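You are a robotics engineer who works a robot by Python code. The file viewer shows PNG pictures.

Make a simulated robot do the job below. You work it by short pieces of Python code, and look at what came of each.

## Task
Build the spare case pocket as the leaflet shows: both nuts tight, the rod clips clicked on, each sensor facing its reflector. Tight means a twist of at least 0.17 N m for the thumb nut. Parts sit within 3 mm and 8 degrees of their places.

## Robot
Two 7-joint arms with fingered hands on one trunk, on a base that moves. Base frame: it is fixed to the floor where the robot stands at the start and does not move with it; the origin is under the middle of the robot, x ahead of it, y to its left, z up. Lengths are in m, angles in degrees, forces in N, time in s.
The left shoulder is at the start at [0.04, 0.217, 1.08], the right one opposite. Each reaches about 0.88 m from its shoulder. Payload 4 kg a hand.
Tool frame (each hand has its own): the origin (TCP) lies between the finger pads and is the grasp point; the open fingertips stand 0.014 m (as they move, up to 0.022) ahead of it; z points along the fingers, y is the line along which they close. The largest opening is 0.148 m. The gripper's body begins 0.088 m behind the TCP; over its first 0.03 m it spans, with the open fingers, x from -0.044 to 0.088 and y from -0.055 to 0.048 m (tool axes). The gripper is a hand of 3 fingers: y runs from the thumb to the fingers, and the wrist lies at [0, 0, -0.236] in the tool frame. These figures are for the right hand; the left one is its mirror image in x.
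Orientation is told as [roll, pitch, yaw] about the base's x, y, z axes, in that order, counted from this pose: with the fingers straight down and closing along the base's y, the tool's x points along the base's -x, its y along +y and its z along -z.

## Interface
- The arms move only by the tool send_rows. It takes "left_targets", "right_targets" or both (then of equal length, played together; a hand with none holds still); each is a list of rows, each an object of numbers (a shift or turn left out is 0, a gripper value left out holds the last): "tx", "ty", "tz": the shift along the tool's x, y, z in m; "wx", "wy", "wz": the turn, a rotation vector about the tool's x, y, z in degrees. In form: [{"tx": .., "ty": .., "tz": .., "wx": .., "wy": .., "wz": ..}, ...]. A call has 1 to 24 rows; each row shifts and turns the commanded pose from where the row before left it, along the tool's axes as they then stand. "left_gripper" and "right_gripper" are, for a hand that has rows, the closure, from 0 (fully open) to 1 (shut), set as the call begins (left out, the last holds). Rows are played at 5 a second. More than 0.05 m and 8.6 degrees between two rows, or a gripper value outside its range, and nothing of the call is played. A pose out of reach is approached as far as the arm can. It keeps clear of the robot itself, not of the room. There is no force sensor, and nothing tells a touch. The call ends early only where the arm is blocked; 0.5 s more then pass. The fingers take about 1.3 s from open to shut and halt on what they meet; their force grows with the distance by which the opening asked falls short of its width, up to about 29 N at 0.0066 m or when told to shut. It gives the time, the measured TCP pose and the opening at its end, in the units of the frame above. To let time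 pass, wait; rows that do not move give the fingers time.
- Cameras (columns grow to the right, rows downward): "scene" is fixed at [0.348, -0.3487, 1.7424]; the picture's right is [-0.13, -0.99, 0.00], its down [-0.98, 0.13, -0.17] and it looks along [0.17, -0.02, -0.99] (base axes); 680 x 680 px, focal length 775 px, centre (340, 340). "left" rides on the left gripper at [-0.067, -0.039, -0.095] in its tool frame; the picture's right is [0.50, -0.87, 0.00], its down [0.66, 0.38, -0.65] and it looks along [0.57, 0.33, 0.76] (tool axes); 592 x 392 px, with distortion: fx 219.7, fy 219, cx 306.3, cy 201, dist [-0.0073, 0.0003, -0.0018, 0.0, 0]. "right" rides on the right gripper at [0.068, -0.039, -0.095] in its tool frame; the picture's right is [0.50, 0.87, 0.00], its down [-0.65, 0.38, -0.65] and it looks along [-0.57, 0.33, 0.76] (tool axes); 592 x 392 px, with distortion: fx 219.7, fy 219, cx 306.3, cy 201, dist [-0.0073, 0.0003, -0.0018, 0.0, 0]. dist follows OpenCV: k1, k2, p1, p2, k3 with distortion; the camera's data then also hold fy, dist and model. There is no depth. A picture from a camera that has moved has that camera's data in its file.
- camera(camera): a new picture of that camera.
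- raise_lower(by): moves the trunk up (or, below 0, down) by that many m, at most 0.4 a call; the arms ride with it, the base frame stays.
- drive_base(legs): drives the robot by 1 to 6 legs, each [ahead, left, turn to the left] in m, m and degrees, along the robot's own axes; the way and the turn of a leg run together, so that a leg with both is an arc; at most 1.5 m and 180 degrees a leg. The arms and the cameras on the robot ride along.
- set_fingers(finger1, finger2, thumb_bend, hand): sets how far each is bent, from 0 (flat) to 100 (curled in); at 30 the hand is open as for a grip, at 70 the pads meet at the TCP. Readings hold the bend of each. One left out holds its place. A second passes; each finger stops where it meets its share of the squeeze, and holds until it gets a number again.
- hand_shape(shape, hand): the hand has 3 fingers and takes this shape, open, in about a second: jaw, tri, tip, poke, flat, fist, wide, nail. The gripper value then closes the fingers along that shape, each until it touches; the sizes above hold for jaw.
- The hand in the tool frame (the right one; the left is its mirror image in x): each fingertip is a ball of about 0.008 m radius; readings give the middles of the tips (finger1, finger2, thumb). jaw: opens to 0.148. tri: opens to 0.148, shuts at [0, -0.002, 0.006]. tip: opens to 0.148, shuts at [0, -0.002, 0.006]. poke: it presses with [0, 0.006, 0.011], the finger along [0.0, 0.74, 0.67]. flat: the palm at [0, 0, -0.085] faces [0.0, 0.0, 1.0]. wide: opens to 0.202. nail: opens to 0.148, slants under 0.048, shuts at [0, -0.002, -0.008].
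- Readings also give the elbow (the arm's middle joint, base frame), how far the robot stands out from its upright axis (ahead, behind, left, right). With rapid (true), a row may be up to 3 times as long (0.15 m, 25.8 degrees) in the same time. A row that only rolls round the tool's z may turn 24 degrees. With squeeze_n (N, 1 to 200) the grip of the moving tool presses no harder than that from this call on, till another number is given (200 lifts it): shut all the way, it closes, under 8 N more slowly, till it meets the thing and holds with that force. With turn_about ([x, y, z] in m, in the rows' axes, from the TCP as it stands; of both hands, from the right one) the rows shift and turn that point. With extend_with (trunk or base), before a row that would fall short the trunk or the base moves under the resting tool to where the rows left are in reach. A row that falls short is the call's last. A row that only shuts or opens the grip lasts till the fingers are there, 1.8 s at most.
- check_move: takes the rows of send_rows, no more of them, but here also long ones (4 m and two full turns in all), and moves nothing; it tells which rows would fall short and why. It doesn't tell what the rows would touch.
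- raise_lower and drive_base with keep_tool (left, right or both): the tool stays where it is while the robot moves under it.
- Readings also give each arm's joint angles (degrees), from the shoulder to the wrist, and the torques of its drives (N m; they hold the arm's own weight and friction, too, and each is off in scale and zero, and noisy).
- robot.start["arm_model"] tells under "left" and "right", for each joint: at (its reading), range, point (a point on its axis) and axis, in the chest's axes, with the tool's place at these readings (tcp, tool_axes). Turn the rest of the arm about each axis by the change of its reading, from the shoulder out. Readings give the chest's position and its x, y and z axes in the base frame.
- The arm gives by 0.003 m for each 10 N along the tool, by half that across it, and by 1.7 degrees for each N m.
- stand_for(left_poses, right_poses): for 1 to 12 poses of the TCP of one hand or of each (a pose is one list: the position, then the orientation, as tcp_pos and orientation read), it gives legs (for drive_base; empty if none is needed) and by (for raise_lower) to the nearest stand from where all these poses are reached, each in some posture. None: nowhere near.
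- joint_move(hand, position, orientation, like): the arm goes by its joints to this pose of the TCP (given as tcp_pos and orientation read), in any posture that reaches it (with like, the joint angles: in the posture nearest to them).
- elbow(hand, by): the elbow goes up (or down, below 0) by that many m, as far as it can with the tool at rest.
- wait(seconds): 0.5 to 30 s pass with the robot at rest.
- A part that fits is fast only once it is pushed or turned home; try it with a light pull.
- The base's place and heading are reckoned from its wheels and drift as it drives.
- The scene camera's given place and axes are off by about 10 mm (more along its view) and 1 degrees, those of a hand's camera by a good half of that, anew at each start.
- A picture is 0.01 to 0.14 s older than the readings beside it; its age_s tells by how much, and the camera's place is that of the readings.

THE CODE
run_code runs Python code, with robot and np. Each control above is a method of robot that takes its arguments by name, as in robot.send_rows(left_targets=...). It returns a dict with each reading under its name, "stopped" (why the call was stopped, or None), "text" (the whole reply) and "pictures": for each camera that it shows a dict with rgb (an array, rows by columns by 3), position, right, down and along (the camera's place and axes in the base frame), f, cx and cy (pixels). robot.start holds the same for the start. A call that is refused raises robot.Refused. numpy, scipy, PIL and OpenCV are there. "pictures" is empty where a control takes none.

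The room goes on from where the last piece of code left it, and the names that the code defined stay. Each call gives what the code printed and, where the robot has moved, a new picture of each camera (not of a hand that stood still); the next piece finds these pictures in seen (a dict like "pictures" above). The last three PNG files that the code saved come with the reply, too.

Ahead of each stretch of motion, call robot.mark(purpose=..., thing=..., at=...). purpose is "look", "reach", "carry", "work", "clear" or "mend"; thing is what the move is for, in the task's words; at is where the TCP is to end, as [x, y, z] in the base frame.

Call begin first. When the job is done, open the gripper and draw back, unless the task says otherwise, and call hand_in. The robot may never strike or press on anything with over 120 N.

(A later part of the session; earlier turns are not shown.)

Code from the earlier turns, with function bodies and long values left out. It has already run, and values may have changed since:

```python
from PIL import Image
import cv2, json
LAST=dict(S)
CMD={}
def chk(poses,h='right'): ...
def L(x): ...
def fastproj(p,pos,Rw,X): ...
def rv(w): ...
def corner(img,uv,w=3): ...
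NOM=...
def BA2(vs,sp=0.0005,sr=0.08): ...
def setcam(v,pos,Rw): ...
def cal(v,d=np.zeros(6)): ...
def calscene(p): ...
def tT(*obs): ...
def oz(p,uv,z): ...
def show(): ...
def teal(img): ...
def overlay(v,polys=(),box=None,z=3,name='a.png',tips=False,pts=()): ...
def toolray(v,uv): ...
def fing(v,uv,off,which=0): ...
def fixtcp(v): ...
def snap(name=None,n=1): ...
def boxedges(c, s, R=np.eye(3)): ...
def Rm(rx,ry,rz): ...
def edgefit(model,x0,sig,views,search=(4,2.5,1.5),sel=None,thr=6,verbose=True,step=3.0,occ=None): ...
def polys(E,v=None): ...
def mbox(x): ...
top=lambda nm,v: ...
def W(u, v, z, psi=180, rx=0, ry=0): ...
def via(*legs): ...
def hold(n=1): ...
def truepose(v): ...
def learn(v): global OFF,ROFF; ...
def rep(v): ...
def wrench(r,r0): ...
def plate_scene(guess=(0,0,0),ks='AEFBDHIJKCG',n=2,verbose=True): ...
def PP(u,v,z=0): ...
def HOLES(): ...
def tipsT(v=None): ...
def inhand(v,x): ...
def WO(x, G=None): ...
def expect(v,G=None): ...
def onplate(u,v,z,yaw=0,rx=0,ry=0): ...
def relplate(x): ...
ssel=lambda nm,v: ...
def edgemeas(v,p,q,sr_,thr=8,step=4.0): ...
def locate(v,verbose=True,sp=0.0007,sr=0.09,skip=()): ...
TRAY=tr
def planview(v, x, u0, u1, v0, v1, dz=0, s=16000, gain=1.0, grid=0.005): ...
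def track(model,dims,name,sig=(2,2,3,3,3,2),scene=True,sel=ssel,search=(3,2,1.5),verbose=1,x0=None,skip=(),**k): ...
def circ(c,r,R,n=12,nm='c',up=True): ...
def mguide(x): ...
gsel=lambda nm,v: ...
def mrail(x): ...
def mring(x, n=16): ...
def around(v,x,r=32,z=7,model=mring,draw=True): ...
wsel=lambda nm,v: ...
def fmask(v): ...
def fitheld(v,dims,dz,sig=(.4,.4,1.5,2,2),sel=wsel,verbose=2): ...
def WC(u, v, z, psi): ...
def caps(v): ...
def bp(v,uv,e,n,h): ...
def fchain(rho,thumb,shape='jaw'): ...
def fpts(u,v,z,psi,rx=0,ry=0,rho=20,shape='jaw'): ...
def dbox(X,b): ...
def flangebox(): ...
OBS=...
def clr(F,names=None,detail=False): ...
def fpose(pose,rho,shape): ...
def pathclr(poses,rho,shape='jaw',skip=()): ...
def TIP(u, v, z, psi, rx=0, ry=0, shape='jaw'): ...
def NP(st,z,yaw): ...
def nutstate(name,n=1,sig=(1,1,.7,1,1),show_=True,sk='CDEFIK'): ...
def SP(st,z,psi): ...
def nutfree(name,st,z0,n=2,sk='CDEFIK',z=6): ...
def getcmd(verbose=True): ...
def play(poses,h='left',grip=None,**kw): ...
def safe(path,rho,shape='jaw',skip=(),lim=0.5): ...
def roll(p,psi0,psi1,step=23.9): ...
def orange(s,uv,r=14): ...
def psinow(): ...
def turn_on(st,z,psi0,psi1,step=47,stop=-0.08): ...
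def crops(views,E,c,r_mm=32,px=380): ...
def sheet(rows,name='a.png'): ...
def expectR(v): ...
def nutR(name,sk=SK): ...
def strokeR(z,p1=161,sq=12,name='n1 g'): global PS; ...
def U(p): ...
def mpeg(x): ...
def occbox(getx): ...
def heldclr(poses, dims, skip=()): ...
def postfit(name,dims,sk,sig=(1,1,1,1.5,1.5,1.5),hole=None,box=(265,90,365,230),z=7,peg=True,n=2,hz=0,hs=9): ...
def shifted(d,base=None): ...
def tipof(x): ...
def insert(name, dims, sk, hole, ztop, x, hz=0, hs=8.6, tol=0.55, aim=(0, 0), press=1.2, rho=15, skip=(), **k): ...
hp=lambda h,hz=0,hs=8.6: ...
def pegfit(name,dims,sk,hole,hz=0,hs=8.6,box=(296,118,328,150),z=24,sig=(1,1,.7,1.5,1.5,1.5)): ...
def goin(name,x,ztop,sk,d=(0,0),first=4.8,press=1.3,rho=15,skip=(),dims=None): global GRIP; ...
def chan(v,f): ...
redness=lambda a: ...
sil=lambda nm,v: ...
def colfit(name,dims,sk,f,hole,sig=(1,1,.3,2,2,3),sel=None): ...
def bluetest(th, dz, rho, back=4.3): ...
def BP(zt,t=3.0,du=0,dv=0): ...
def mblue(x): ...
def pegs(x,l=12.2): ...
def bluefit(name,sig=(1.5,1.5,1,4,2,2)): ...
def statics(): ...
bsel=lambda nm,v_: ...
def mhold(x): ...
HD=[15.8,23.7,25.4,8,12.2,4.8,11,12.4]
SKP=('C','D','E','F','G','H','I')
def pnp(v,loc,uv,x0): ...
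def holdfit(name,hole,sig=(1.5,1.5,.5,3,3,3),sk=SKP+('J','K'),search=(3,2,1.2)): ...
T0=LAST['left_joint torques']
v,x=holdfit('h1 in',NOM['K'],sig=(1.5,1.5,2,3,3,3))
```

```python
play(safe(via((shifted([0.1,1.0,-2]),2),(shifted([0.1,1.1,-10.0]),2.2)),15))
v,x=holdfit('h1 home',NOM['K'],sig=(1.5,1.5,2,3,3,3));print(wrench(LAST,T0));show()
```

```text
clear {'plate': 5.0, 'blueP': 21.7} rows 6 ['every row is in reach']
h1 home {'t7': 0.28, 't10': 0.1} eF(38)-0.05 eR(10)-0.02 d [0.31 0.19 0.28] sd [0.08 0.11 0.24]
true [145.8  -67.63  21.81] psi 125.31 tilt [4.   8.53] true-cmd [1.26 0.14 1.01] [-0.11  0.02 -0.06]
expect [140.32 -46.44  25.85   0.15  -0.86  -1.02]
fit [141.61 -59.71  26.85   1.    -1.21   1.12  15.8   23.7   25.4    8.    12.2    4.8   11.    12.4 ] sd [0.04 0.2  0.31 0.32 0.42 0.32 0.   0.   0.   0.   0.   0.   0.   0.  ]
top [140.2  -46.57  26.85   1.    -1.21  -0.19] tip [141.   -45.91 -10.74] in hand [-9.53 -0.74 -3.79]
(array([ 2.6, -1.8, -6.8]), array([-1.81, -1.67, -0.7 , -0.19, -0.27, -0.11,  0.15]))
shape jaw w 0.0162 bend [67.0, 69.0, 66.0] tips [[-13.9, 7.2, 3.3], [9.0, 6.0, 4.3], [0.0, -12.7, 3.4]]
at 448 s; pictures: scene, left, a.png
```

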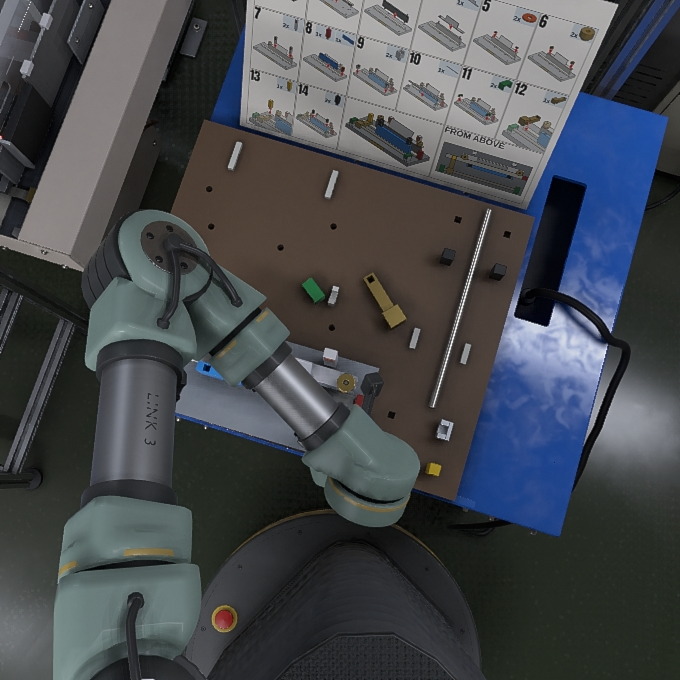

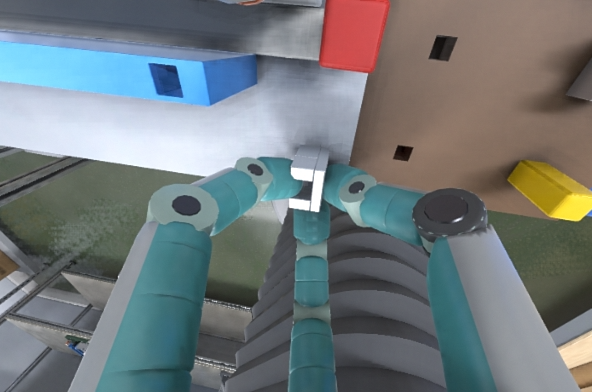

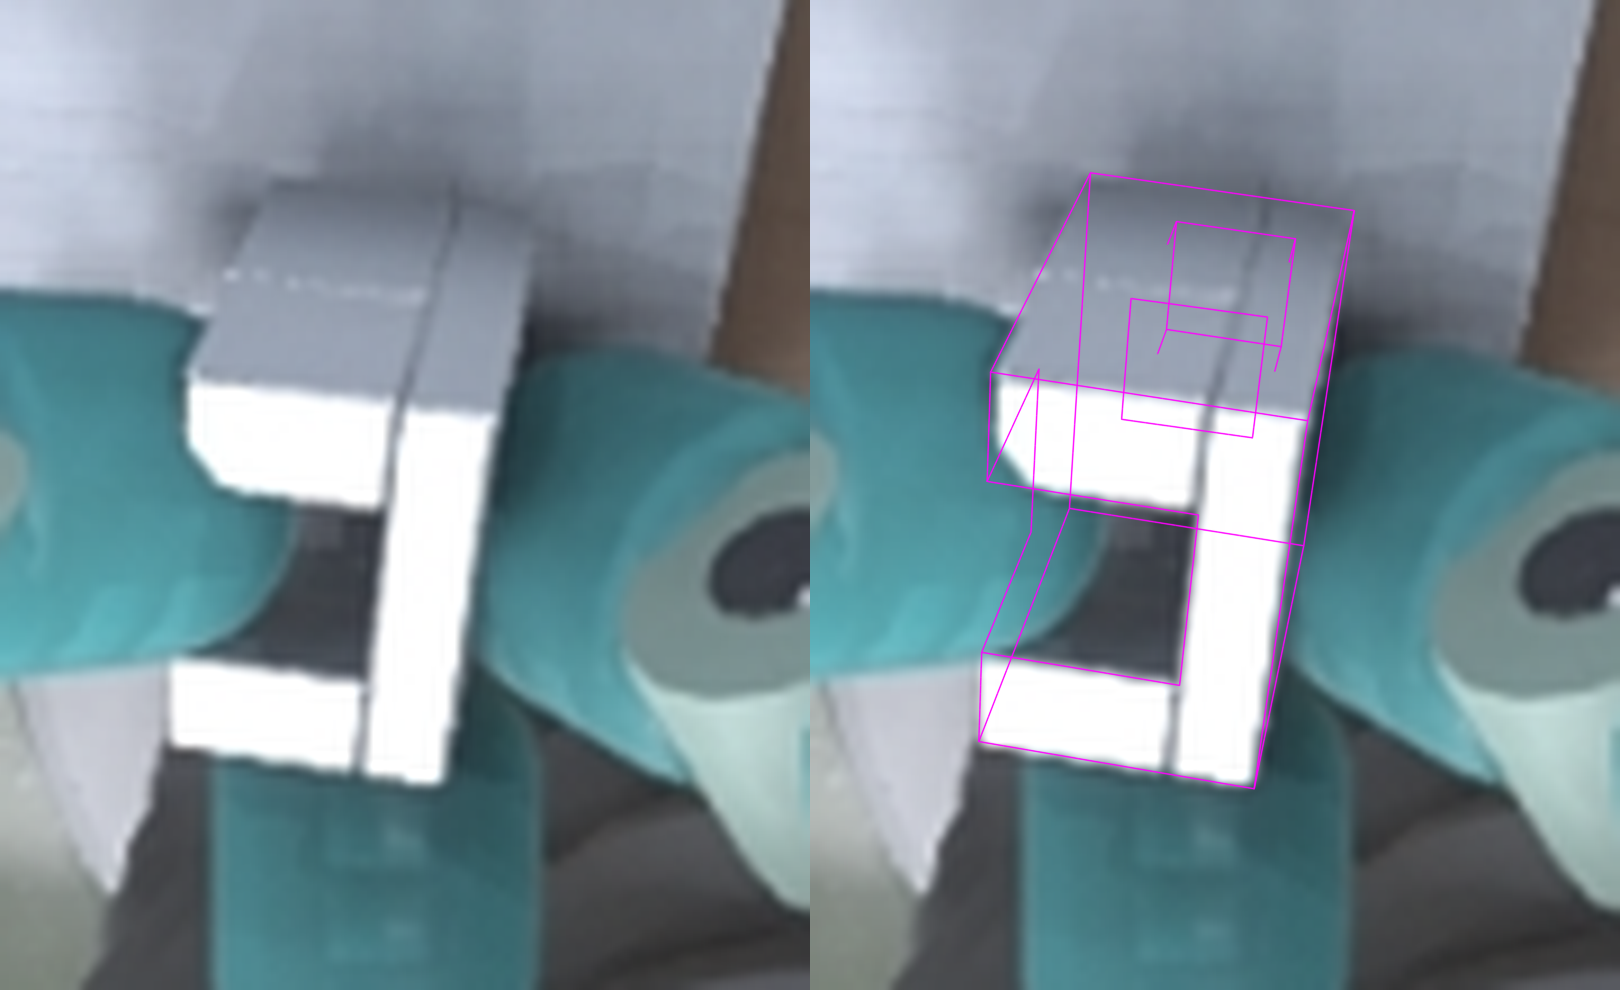

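```python
OBS['hK']=np.r_[onplate(140,-47,26),15.8,23.7,26]
print(clr(fpose(CMD['left'],24,'jaw'),['plate','hK','redI','blueP'],True))
H2=np.array([262.45,1.25]);pre=TIP(H2[0]+1.1,H2[1]-7.7,24,120.7)
g=TIP(H2[0]+1.1,H2[1]-7.7,-1,120.7)
for rho in (22.5,24,26):print(rho,clr(fpose(g,rho,'jaw'),['yellow','h2','rod','w2'],True))
path=via((shifted([0,0,26]),14),(TIP(215,-40,55,122,1,3),25),(TIP(255,-11,42,121),20),(pre,12))
safe(path,24)
```

```text
{'plate': [10.0, 9.0, 4.7], 'redI': [44.1, 74.4, 35.1], 'blueP': [19.0, 69.7, 54.0], 'hK': [2.3, 10.3, 7.0]}
22.5 {'yellow': [41.9, -10.3, 42.5], 'h2': [2.6, 10.3, 4.6], 'rod': [9.8, 46.5, 35.5], 'w2': [81.5, 115.1, 81.5]}
24 {'yellow': [42.9, -11.7, 43.6], 'h2': [3.9, 11.8, 5.9], 'rod': [9.1, 47.9, 36.4], 'w2': [81.3, 116.6, 81.0]}
26 {'yellow': [44.4, -12.0, 45.0], 'h2': [5.6, 13.8, 7.6], 'rod': [8.3, 49.8, 37.7], 'w2': [81.0, 118.6, 80.5]}
clear {'plate': 7.8, 'yellow': 5.6, 'h2': 11.9, 'blueP': 19.5, 'hK': 2.3} rows 11 ['every row is in reach']
at 448 s; pictures: scene
```

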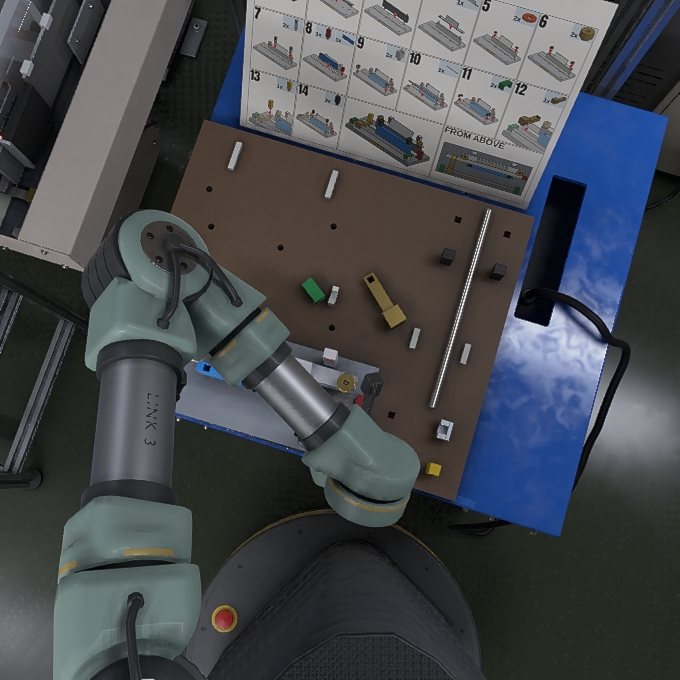

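```python
pre=TIP(H2[0]+1.1,H2[1]+7.7,24,60.7)
g=TIP(H2[0]+1.1,H2[1]+7.7,-1,60.7)
for rho in (22.5,24,26):print(rho,clr(fpose(g,rho,'jaw'),['yellow','h2','rod','w2'],True))
path=via((shifted([0,0,26]),14),(TIP(205,-35,58,95,1,3),25),(TIP(253,2,44,66),20),(pre,12))
safe(path,24)
robot.mark(purpose='clear',thing='right rod holder',at=L(path[1][0]))
play(hold(2),grip=0.78)
play(path[:2])
robot.mark(purpose='reach',thing='left rod holder',at=L(g[0]))
play(path[2:])
v=locate(snap('pre h2',2),skip=SKP+('K',));rep(v);show()
xe=np.r_[262.45,1.25,8.5,0,0,0.7,HD]
sheet([crops([v],None,xe[:3],22,700)+crops([v],mhold(xe),xe[:3],22,700)])
```

```text
22.5 {'yellow': [67.3, 33.1, 34.3], 'h2': [10.4, 2.4, 4.8], 'rod': [13.4, 16.6, 38.8], 'w2': [42.6, 90.2, 89.3]}
24 {'yellow': [68.8, 33.2, 34.4], 'h2': [11.9, 3.7, 6.1], 'rod': [13.4, 17.3, 40.3], 'w2': [41.4, 91.2, 90.2]}
26 {'yellow': [70.8, 33.3, 34.5], 'h2': [13.9, 5.4, 7.8], 'rod': [13.4, 18.3, 42.3], 'w2': [39.9, 92.6, 91.5]}
clear {'plate': 7.8, 'h2': 11.7, 'nutR': 20.5, 'redI': 19.4, 'blueP': 19.5, 'hK': 2.3} rows 12 ['every row is in reach']
pre h2 {'t1': 0.38, 't8': 0.17, 't9': 0.24, 't10': 0.48} eF(57)-0.03 eR(17)0.02 d [ 0.44  0.76 -0.33] sd [0.3  0.28 0.31]
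true [264.59   8.27  29.44] psi 60.74 tilt [ 0.2  -0.04] true-cmd [ 1.93  0.34 -1.28] [ 0.03 -0.05 -0.08]
shape jaw w 0.0328 bend [61.0, 62.0, 61.0] tips [[-20.6, 12.7, 5.9], [19.7, 12.1, 5.7], [0.7, -23.8, 4.9]]
at 453 s; pictures: scene, left, a.png
```

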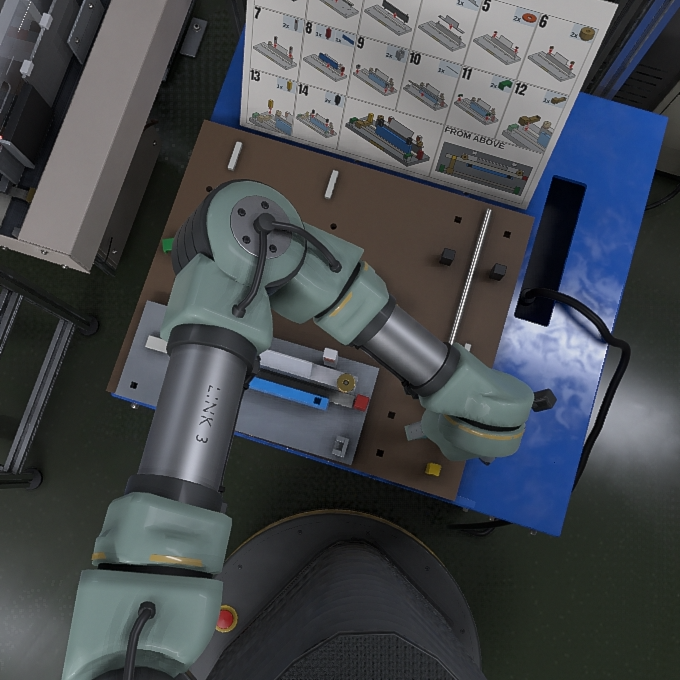

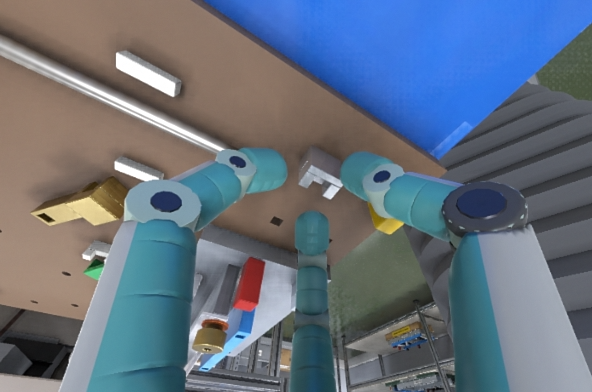

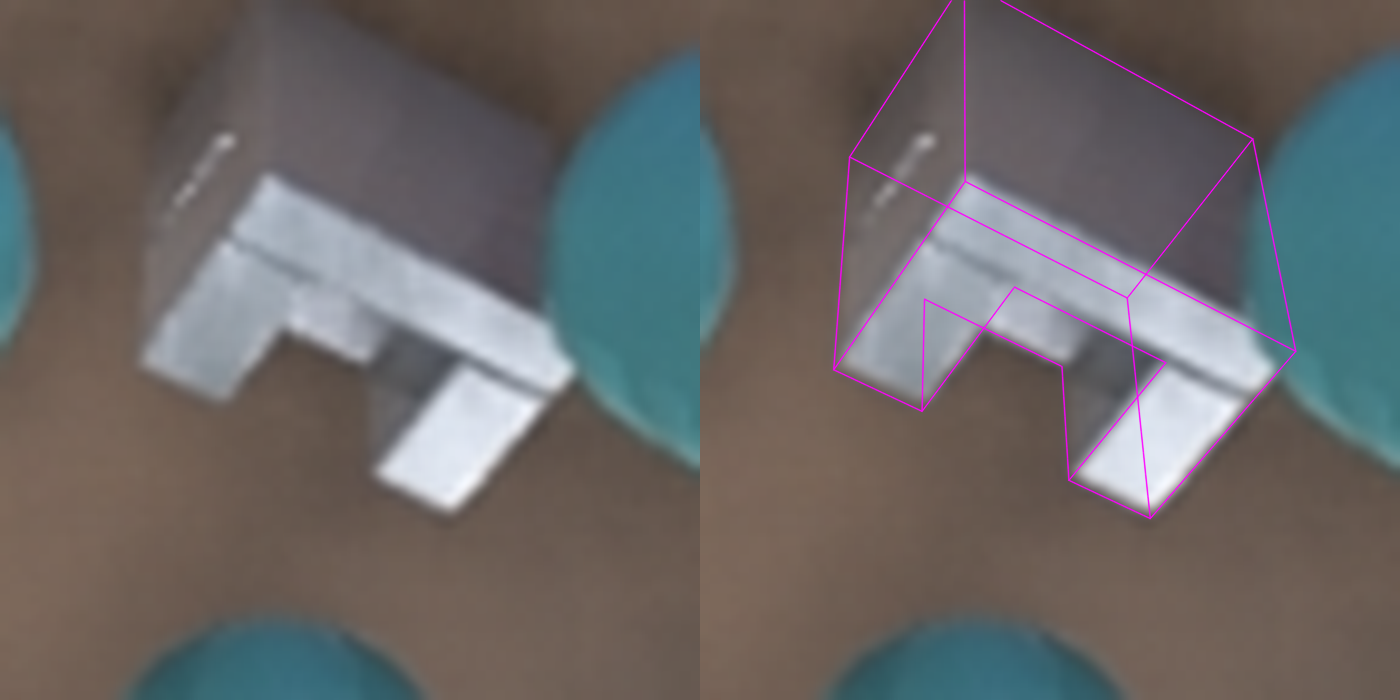

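```python
xe=np.r_[262.45,1.25,8.3,0,0,0.7,HD]
x=edgefit(mhold,xe,[1,1,.5,0.3,0.3,3]+[.3,.3,0,0,0,0.3,0.3,0.3],[v],search=(2.5,1.5,1.2),step=1.0,verbose=1,thr=4)
print(TRAY)
x=edgefit(mhold,np.r_[xe[:2],8.0,xe[3:]],[1,1,0,0,0,3]+[0]*8,[v],search=(2.5,1.5,1.2),step=1.0,verbose=1,thr=4)
sheet([crops([v],None,xe[:3],26,700)+crops([v],mhold(x),xe[:3],26,700)])
```

```text
fit [262.67   1.2    8.13  -0.03   0.11   0.49  15.56  23.72  25.4    8.    12.2    4.53  11.08  12.4 ] sd [0.25 0.19 0.42 0.24 0.25 0.29 0.1  0.12 0.   0.   0.   0.09 0.1  0.3 ]
{'t1': array([-138.9,  220.9,  -18. ]), 't2': array([ 41. , 222.6, -18. ]), 't3': array([ 82.1,  87.8, -18. ]), 't4': array([-137.8,   85.9,  -18. ]), 't5': array([200.6, 284. , -17.4]), 't6': array([270.7, 284.5, -17.4]), 't7': array([192.9, -51.4, -17.4]), 't8': array([-118.4,  170.9,  -17.4]), 't9': array([-18.5, 171.7, -17.4]), 't10': array([192.65,   0.62, -17.4 ])}
fit [262.64   1.15   8.     0.     0.     0.74  15.8   23.7   25.4    8.    12.2    4.8   11.    12.4 ] sd [0.04 0.03 0.   0.   0.   0.27 0.   0.   0.   0.   0.   0.   0.   0.  ]
at 453 s; pictures: a.png
```

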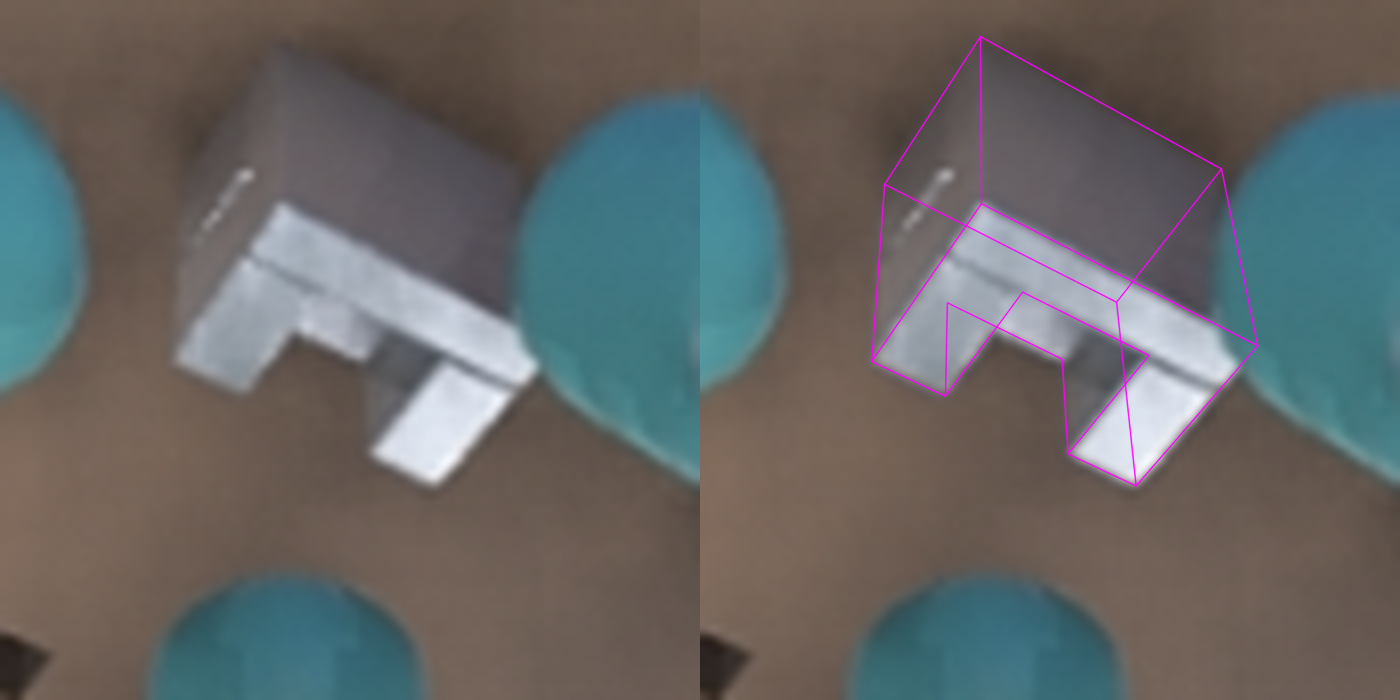

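```python
learn(v);H2=x[:2].copy();OBS['h2'][:2]=H2
g=TIP(H2[0]+1.0,H2[1]+7.7,1.3,60.7)
play(safe(via((g,8)),24))
play(hold(1),grip=1.0,squeeze_n=12);show()
v=locate(snap('h2 grip',2),skip=SKP+('K',));rep(v)
x=edgefit(mhold,np.r_[H2,8.0,0,0,0.7,HD],[1,1,0.1,1,1,3]+[0]*8,[v],search=(2.5,1.5,1.2),step=1.0,verbose=1,thr=4)
sheet([crops([v],None,xe[:3],26,700)+crops([v],mhold(x),xe[:3],26,700)])
```

```text
clear {'h2': 3.5, 'rod': 14.3} rows 3 ['every row is in reach']
shape jaw w 0.0139 bend [70.0, 67.0, 65.0] tips [[-7.1, 4.8, 4.9], [13.0, 6.7, 6.2], [-0.4, -15.7, 4.6]]
h2 grip {'t1': 0.19, 't8': 0.38, 't9': 0.45, 't10': 0.52} eF(32)-0.01 eR(10)0.05 d [-0.67  0.47  0.3 ] sd [0.31 0.26 0.26]
true [262.29  10.03   7.28] psi 60.83 tilt [0.14 0.  ] true-cmd [ 0.58  1.52 -0.9 ] [ 0.17 -0.05  0.05]
fit [261.56   0.08   8.04   0.72  -1.91  -3.67  15.8   23.7   25.4    8.    12.2    4.8   11.    12.4 ] sd [0.08 0.07 0.1  0.35 0.27 0.37 0.   0.   0.   0.   0.   0.   0.   0.  ]
at 456 s; pictures: scene, left, a.png
```

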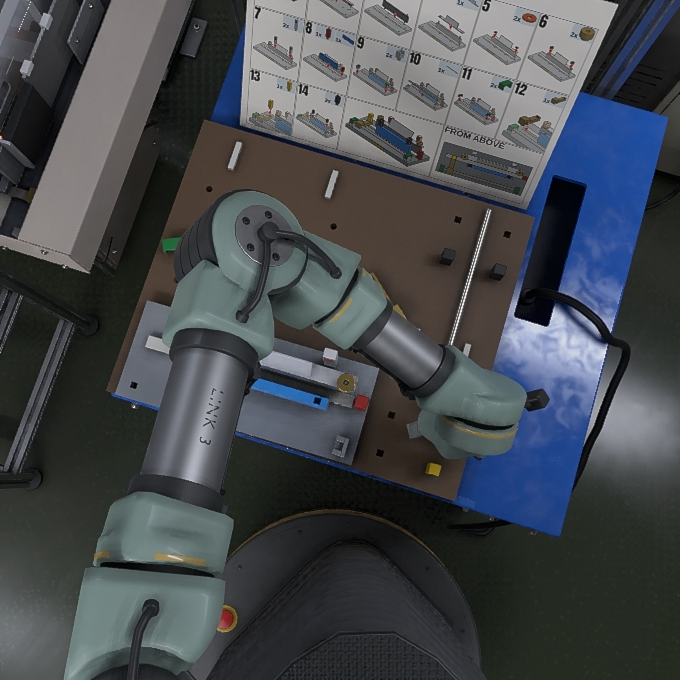

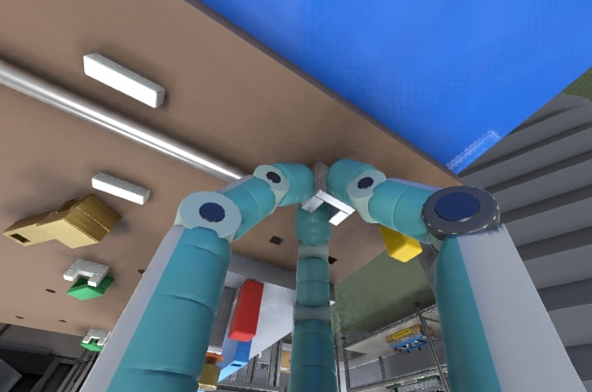

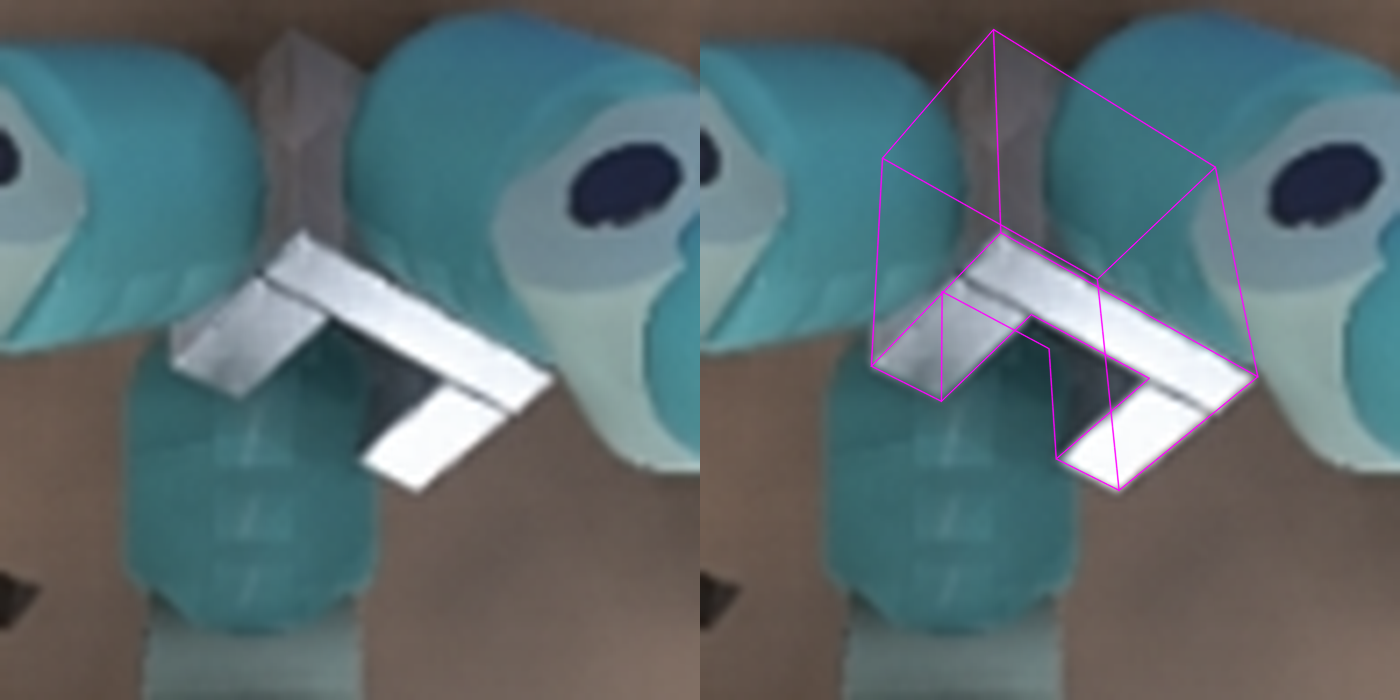

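```python
GRIP=inhand(v,x);OBS.pop('h2');print(GRIP[0])
robot.mark(purpose='carry',thing='left rod holder',at=L(WO(onplate(-140,-47,25.4,180))[0]))
play(via((shifted([0,-0.5,14]),5),(shifted([0,-0.5,30]),8)))
show()
v=locate(snap('h2 up',2),skip=SKP+('K',));rep(v);xe=np.r_[expect(v),HD];print(xe[:6].round(2))
x=edgefit(mhold,xe,[1.5,1.5,0.3,3,3,4]+[0]*8,[v],search=(3,2,1.2),step=1.0,verbose=1,thr=4);print(inhand(v,x)[0])
c=x[:3]-[0,0,12]
sheet([crops([v],None,c,26,700)+crops([v],mhold(x)+mpeg(x[:11])[12:],c,26,700)])
```

```text
[ 9.042  -4.2175 -0.7817]
shape jaw w 0.0132 bend [70.0, 67.0, 65.0] tips [[-7.1, 4.8, 4.9], [11.9, 7.5, 6.7], [0.3, -14.8, 4.6]]
h2 up {'t1': 0.17, 't8': 0.4, 't9': 0.42, 't10': 0.76} eF(55)-0.11 eR(10)-0.02 d [-0.23  0.36 -0.5 ] sd [0.28 0.28 0.32]
true [264.01   9.13  38.56] psi 60.89 tilt [ 0.14 -0.04] true-cmd [2.3  1.12 0.38] [ 0.17 -0.1   0.11]
[263.29  -0.82  39.32   0.72  -1.95  -3.62]
fit [262.92  -0.82  39.48   2.97  -2.35  -4.77  15.8   23.7   25.4    8.    12.2    4.8   11.    12.4 ] sd [0.19 0.16 0.26 0.42 0.47 0.38 0.   0.   0.   0.   0.   0.   0.   0.  ]
[ 9.2235 -3.8925 -0.9479]
at 457 s; pictures: scene, left, a.png
```

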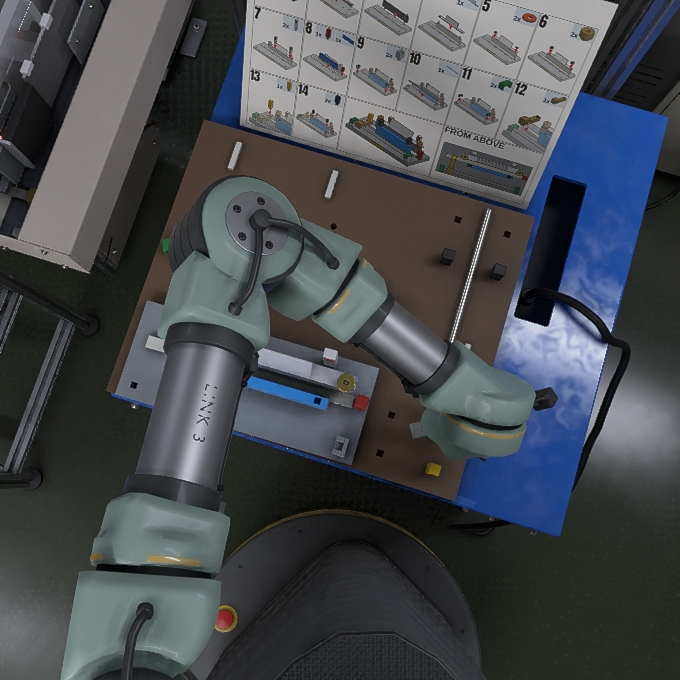

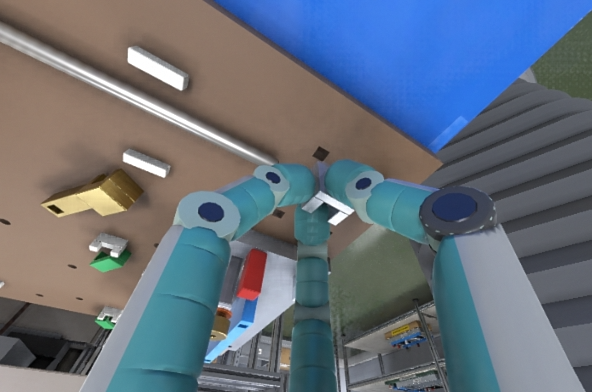

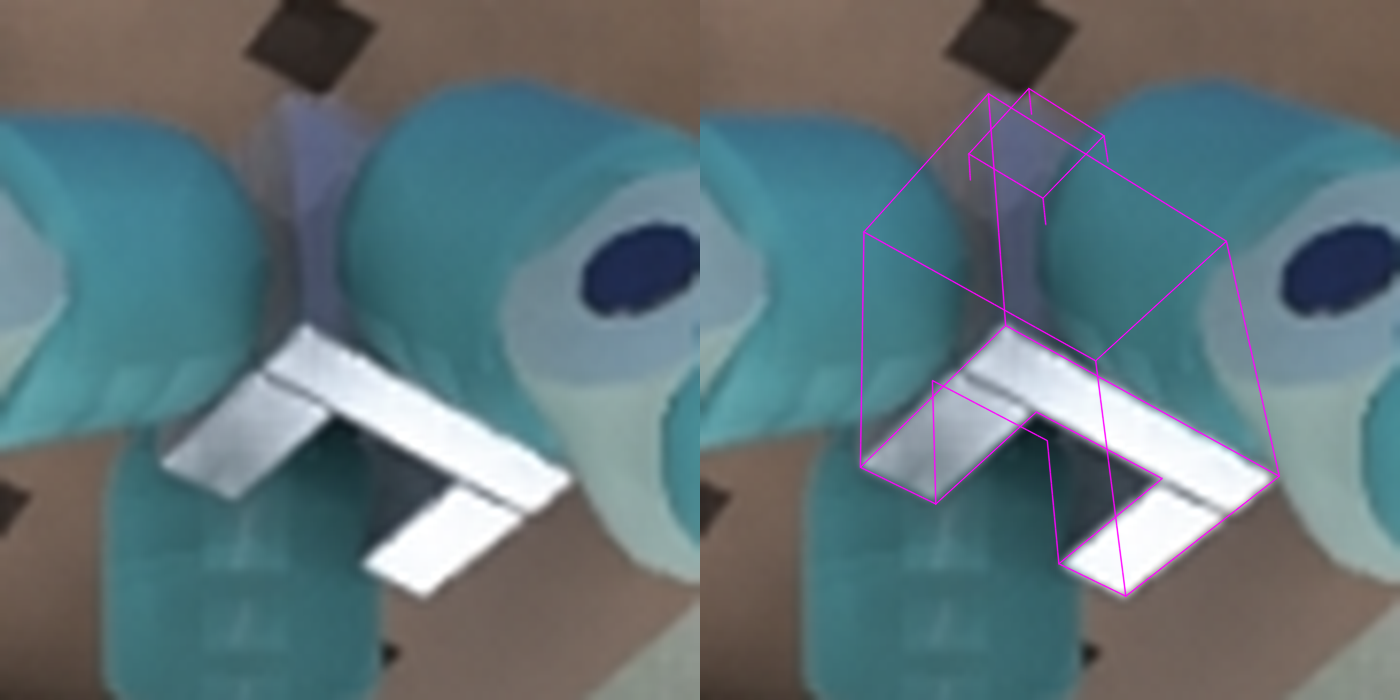

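```python
GRIP=inhand(v,x);RH=[8.6,14,14.8]
OFF=np.array([0.7,0.8,-0.8])
end=WO(onplate(-140,-47,37.6+4.5,180))
path=via((TIP(235,-8,58,78),22),(TIP(150,-52,66,118,6,0),30),(TIP(40,-62,62,165,9,0),30),(TIP(-70,-66,56,212,4,0),30),(WO(onplate(-135,-47,52,177)),30),(end,6))
print(len(path));print(pathclr(path,RH));heldclr(path,[15.8,23.7,37.6])
print(chk(path[:24],'left')[:600])
print(LAST['left_joint angles'])
```

```text
26
{'blueP': 21.8}
held {'plate': 4.5, 'hK': 5.6}
left hand would fall short: row 11, 13 (row 11: joint 4, 5 at its end (1 is at the shoulder); short by 0.019 m and 8.0 degrees; another posture of the arm reaches the last pose; with extend_with the robot looks for a place from which the rows are in reach)
left fingertips at the last pose, as now bent (base frame): [[0.471, -0.097, 0.781], [0.481, -0.114, 0.782], [0.49, -0.09, 0.781]]
[76.0, 41.1, -109.5, 115.3, -137.1, 82.2, -34.7]
at 457 s; pictures: scene
```

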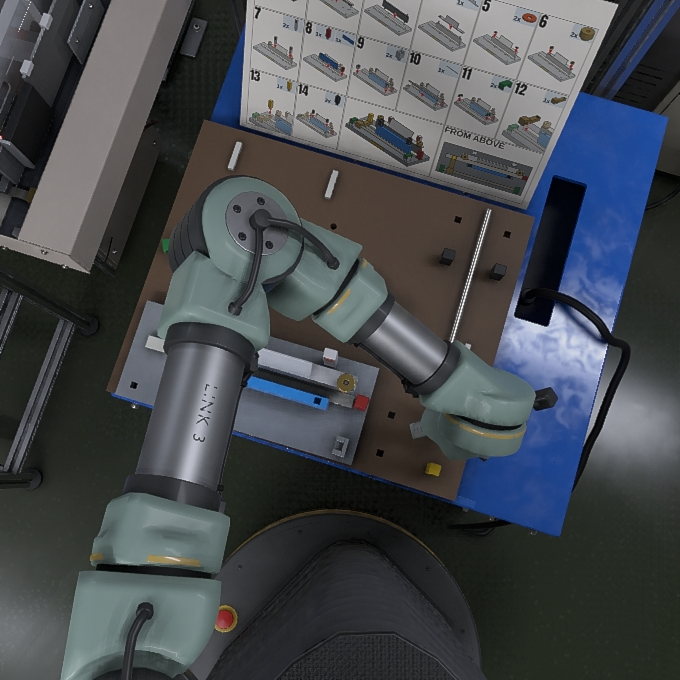

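```python
path=via((TIP(235,-8,58,78),22),(TIP(150,-50,68,120,-6,0),30),(TIP(40,-58,64,168,-9,0),30),(TIP(-70,-64,56,215,-4,0),30),(WO(onplate(-135,-47,52,178)),30),(end,6))
print(len(path));c=pathclr(path,RH);print(c);heldclr(path,[15.8,23.7,37.6])
t=chk(path[:24],'left');print(t[:300])
if t.startswith('every row') and min(c.values())>3:
    play(path)
    def holdfit2(name,hole,sig=(1.5,1.5,.5,3,3,3),sk=SKP+('J','K'),search=(3,2,1.2)):
        v=locate(snap(name,2),skip=sk);rep(v);xe=np.r_[expect(v),HD];print('expect',relplate(xe))
        x=edgefit(mhold,xe,list(sig)+[0]*8,[v],search=search,step=1.0,verbose=1,thr=4);print('top',relplate(x),'tip',relplate(np.r_[tipof(x),0,0,0])[:3],'in hand',inhand(v,x)[0].round(2))
        sheet([[overlay(v,box=(285,140,365,235),z=10,name=None),overlay(v,polys(mhold(x))+polys(mpeg(x[:11])[12:])+hp(hole),box=(285,140,365,235),z=10,name=None)]]);return v,x
    v,x=holdfit2('h2 over',NOM['J']);show()
```

```text
26
{'flange': 17.2, 'nutL': 22.9, 'nutR': 22.6, 'blueP': 18.0}
held {'plate': 4.5, 'hK': 9.3}
every row is in reach
left fingertips at the last pose, as now bent (base frame): [[0.471, -0.097, 0.781], [0.481, -0.114, 0.782], [0.49, -0.09, 0.782]]
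h2 over {'t2': 0.17, 't9': 0.31} eF(3)0.07 eR(3)0.03 eB(15)-0.00 eL(17)0.01 d [-1.08  0.8   0.21] sd [0.1  0.11 0.27]
true [-139.19  -76.37   40.67] psi 246.98 tilt [ 2.74 -2.12] true-cmd [ 0.01  0.92 -0.78] [-0.12  0.08  0.02]
expect [-140.71  -46.86   42.1     0.14   -0.14 -179.9 ]
fit [-138.45  -67.28   42.4    -0.29   -2.93 -179.35   15.8    23.7    25.4     8.     12.2     4.8    11.     12.4 ] sd [0.13 0.14 0.17 0.21 0.39 0.41 0.   0.   0.   0.   0.   0.   0.   0.  ]
top [-139.96  -47.74   42.4    -0.29   -2.93 -180.66] tip [-141.87  -47.54    4.85] in hand [ 8.74 -2.84 -1.27]
shape jaw w 0.0138 bend [70.0, 67.0, 65.0] tips [[-7.2, 5.7, 4.1], [13.0, 8.0, 6.0], [-0.3, -14.0, 5.2]]
at 464 s; pictures: scene, left, a.png
```

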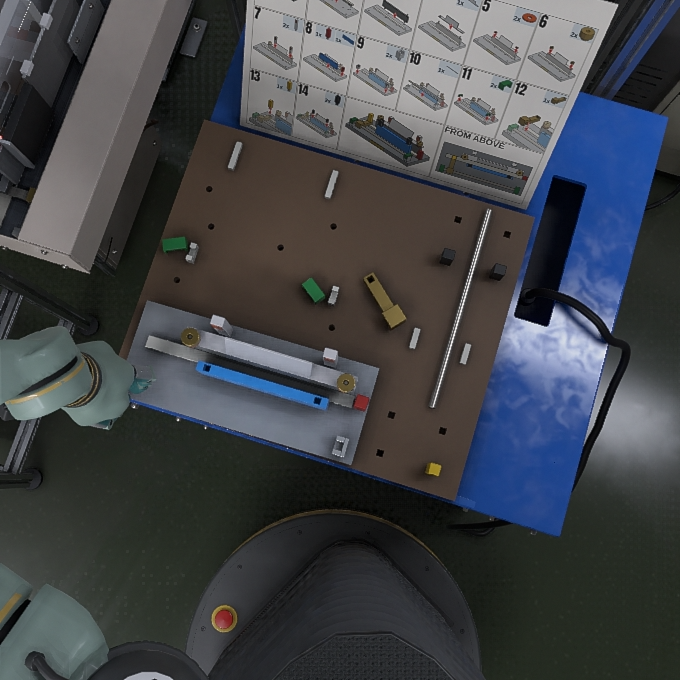

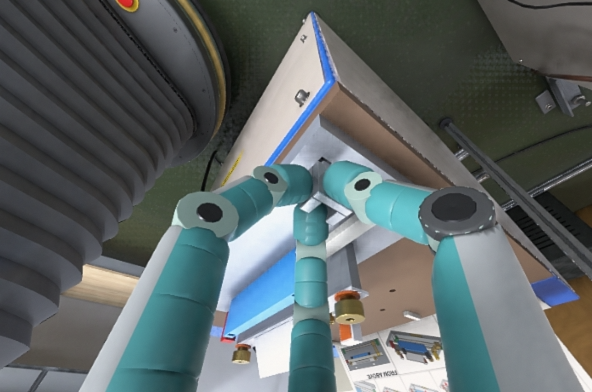

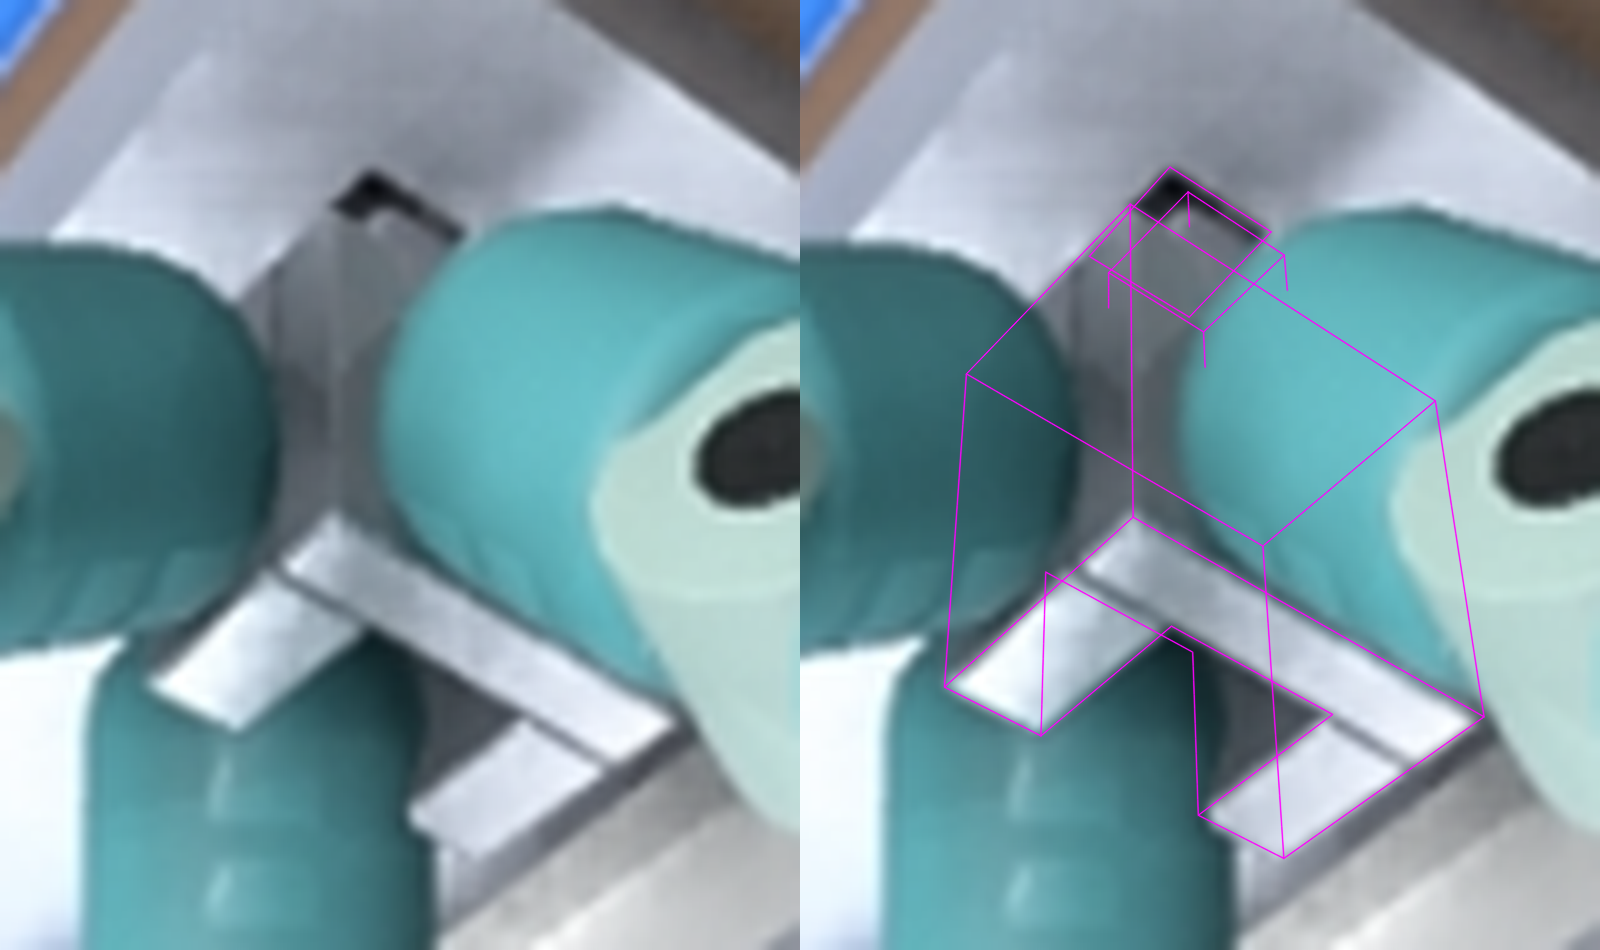

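```python
learn(v);GRIP=inhand(v,x)
play(safe(via((WO(onplate(-140.4,-47.1,38.6,180,0,0.4)),2.5)),RH))
v,x=holdfit2('h2 near',NOM['J']);show()
```

```text
clear {'plate': 22.4} rows 2 ['every row is in reach']
h2 near {'t2': 0.08, 't9': 0.22} eF(6)-0.06 eB(15)0.01 eL(16)0.01 d [-1.4   0.42 -0.07] sd [0.12 0.11 0.27]
true [-139.37  -75.38   37.24] psi 247.77 tilt [ 2.69 -5.56] true-cmd [ 0.09  1.29 -0.4 ] [ 0.01 -0.07  0.21]
expect [-140.35  -46.74   39.     -0.12    0.56 -179.82]
fit [-139.03  -66.35   39.17   -0.17    0.86 -178.3    15.8    23.7    25.4     8.     12.2     4.8    11.     12.4 ] sd [0.14 0.14 0.17 0.21 0.37 0.47 0.   0.   0.   0.   0.   0.   0.   0.  ]
top [-140.52  -46.8    39.17   -0.17    0.86 -179.61] tip [-139.95  -46.68    1.57] in hand [ 8.63 -2.96 -1.46]
shape jaw w 0.0137 bend [70.0, 67.0, 65.0] tips [[-7.2, 5.7, 4.1], [11.9, 8.3, 4.5], [0.5, -15.7, 4.6]]
at 465 s; pictures: scene, left, a.png
```

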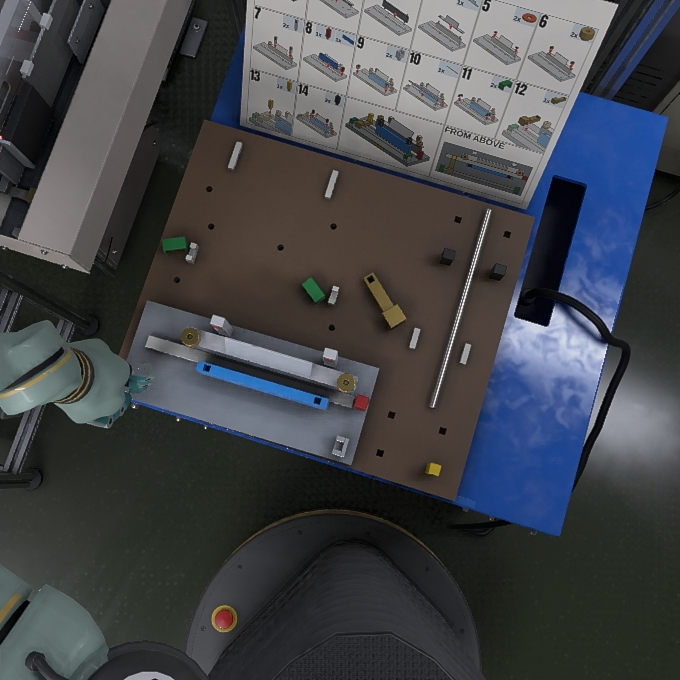

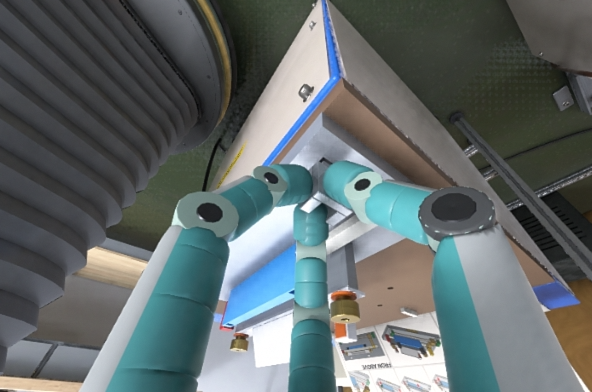

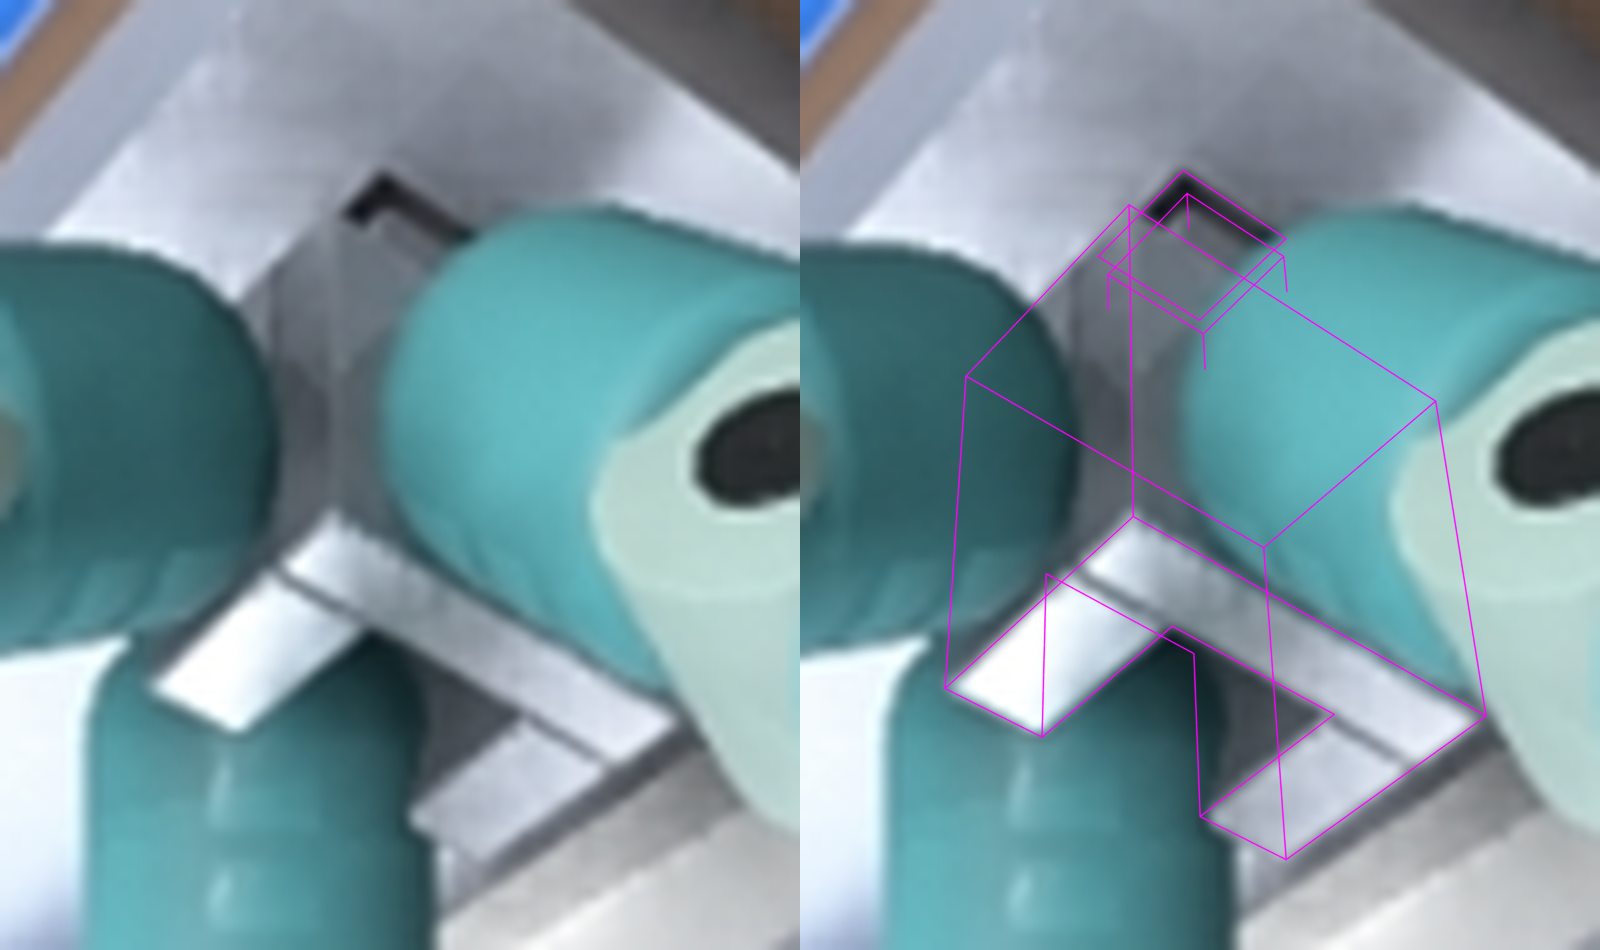

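```python
learn(v);GRIP=inhand(v,x);T0=LAST['left_joint torques']
play(via((shifted([-0.55,-0.6,-0.6]),2),(shifted([-0.55,-0.6,-3.4]),1.4)))
v,x=holdfit2('h2 touch',NOM['J'],sig=(1.5,1.5,1.5,3,3,3));print(wrench(LAST,T0))
```

```text
h2 touch {'t2': 0.17, 't9': 0.38} eF(4)-0.02 eB(16)-0.02 eL(14)0.01 d [-0.48  0.48 -0.03] sd [0.12 0.12 0.27]
true [-139.92  -76.07   34.1 ] psi 247.86 tilt [ 2.54 -5.56] true-cmd [ 0.08  1.2  -0.15] [-0.15 -0.07  0.29]
expect [-141.1   -47.47   36.     -0.01    0.85 -179.52]
fit [-139.51  -67.01   35.91    0.16    1.01 -178.41   15.8    23.7    25.4     8.     12.2     4.8    11.     12.4 ] sd [0.16 0.16 0.21 0.22 0.39 0.45 0.   0.   0.   0.   0.   0.   0.   0.  ]
top [-141.02  -47.44   35.91    0.16    1.01 -179.72] tip [-140.35  -47.55   -1.68] in hand [ 8.68 -2.9  -1.36]
(array([ 3. ,  0.3, -4.1]), array([ 1.1 , -1.79, -0.66,  0.99, -0.11,  0.03, -0.08]))
at 466 s; pictures: scene, left, a.png
```

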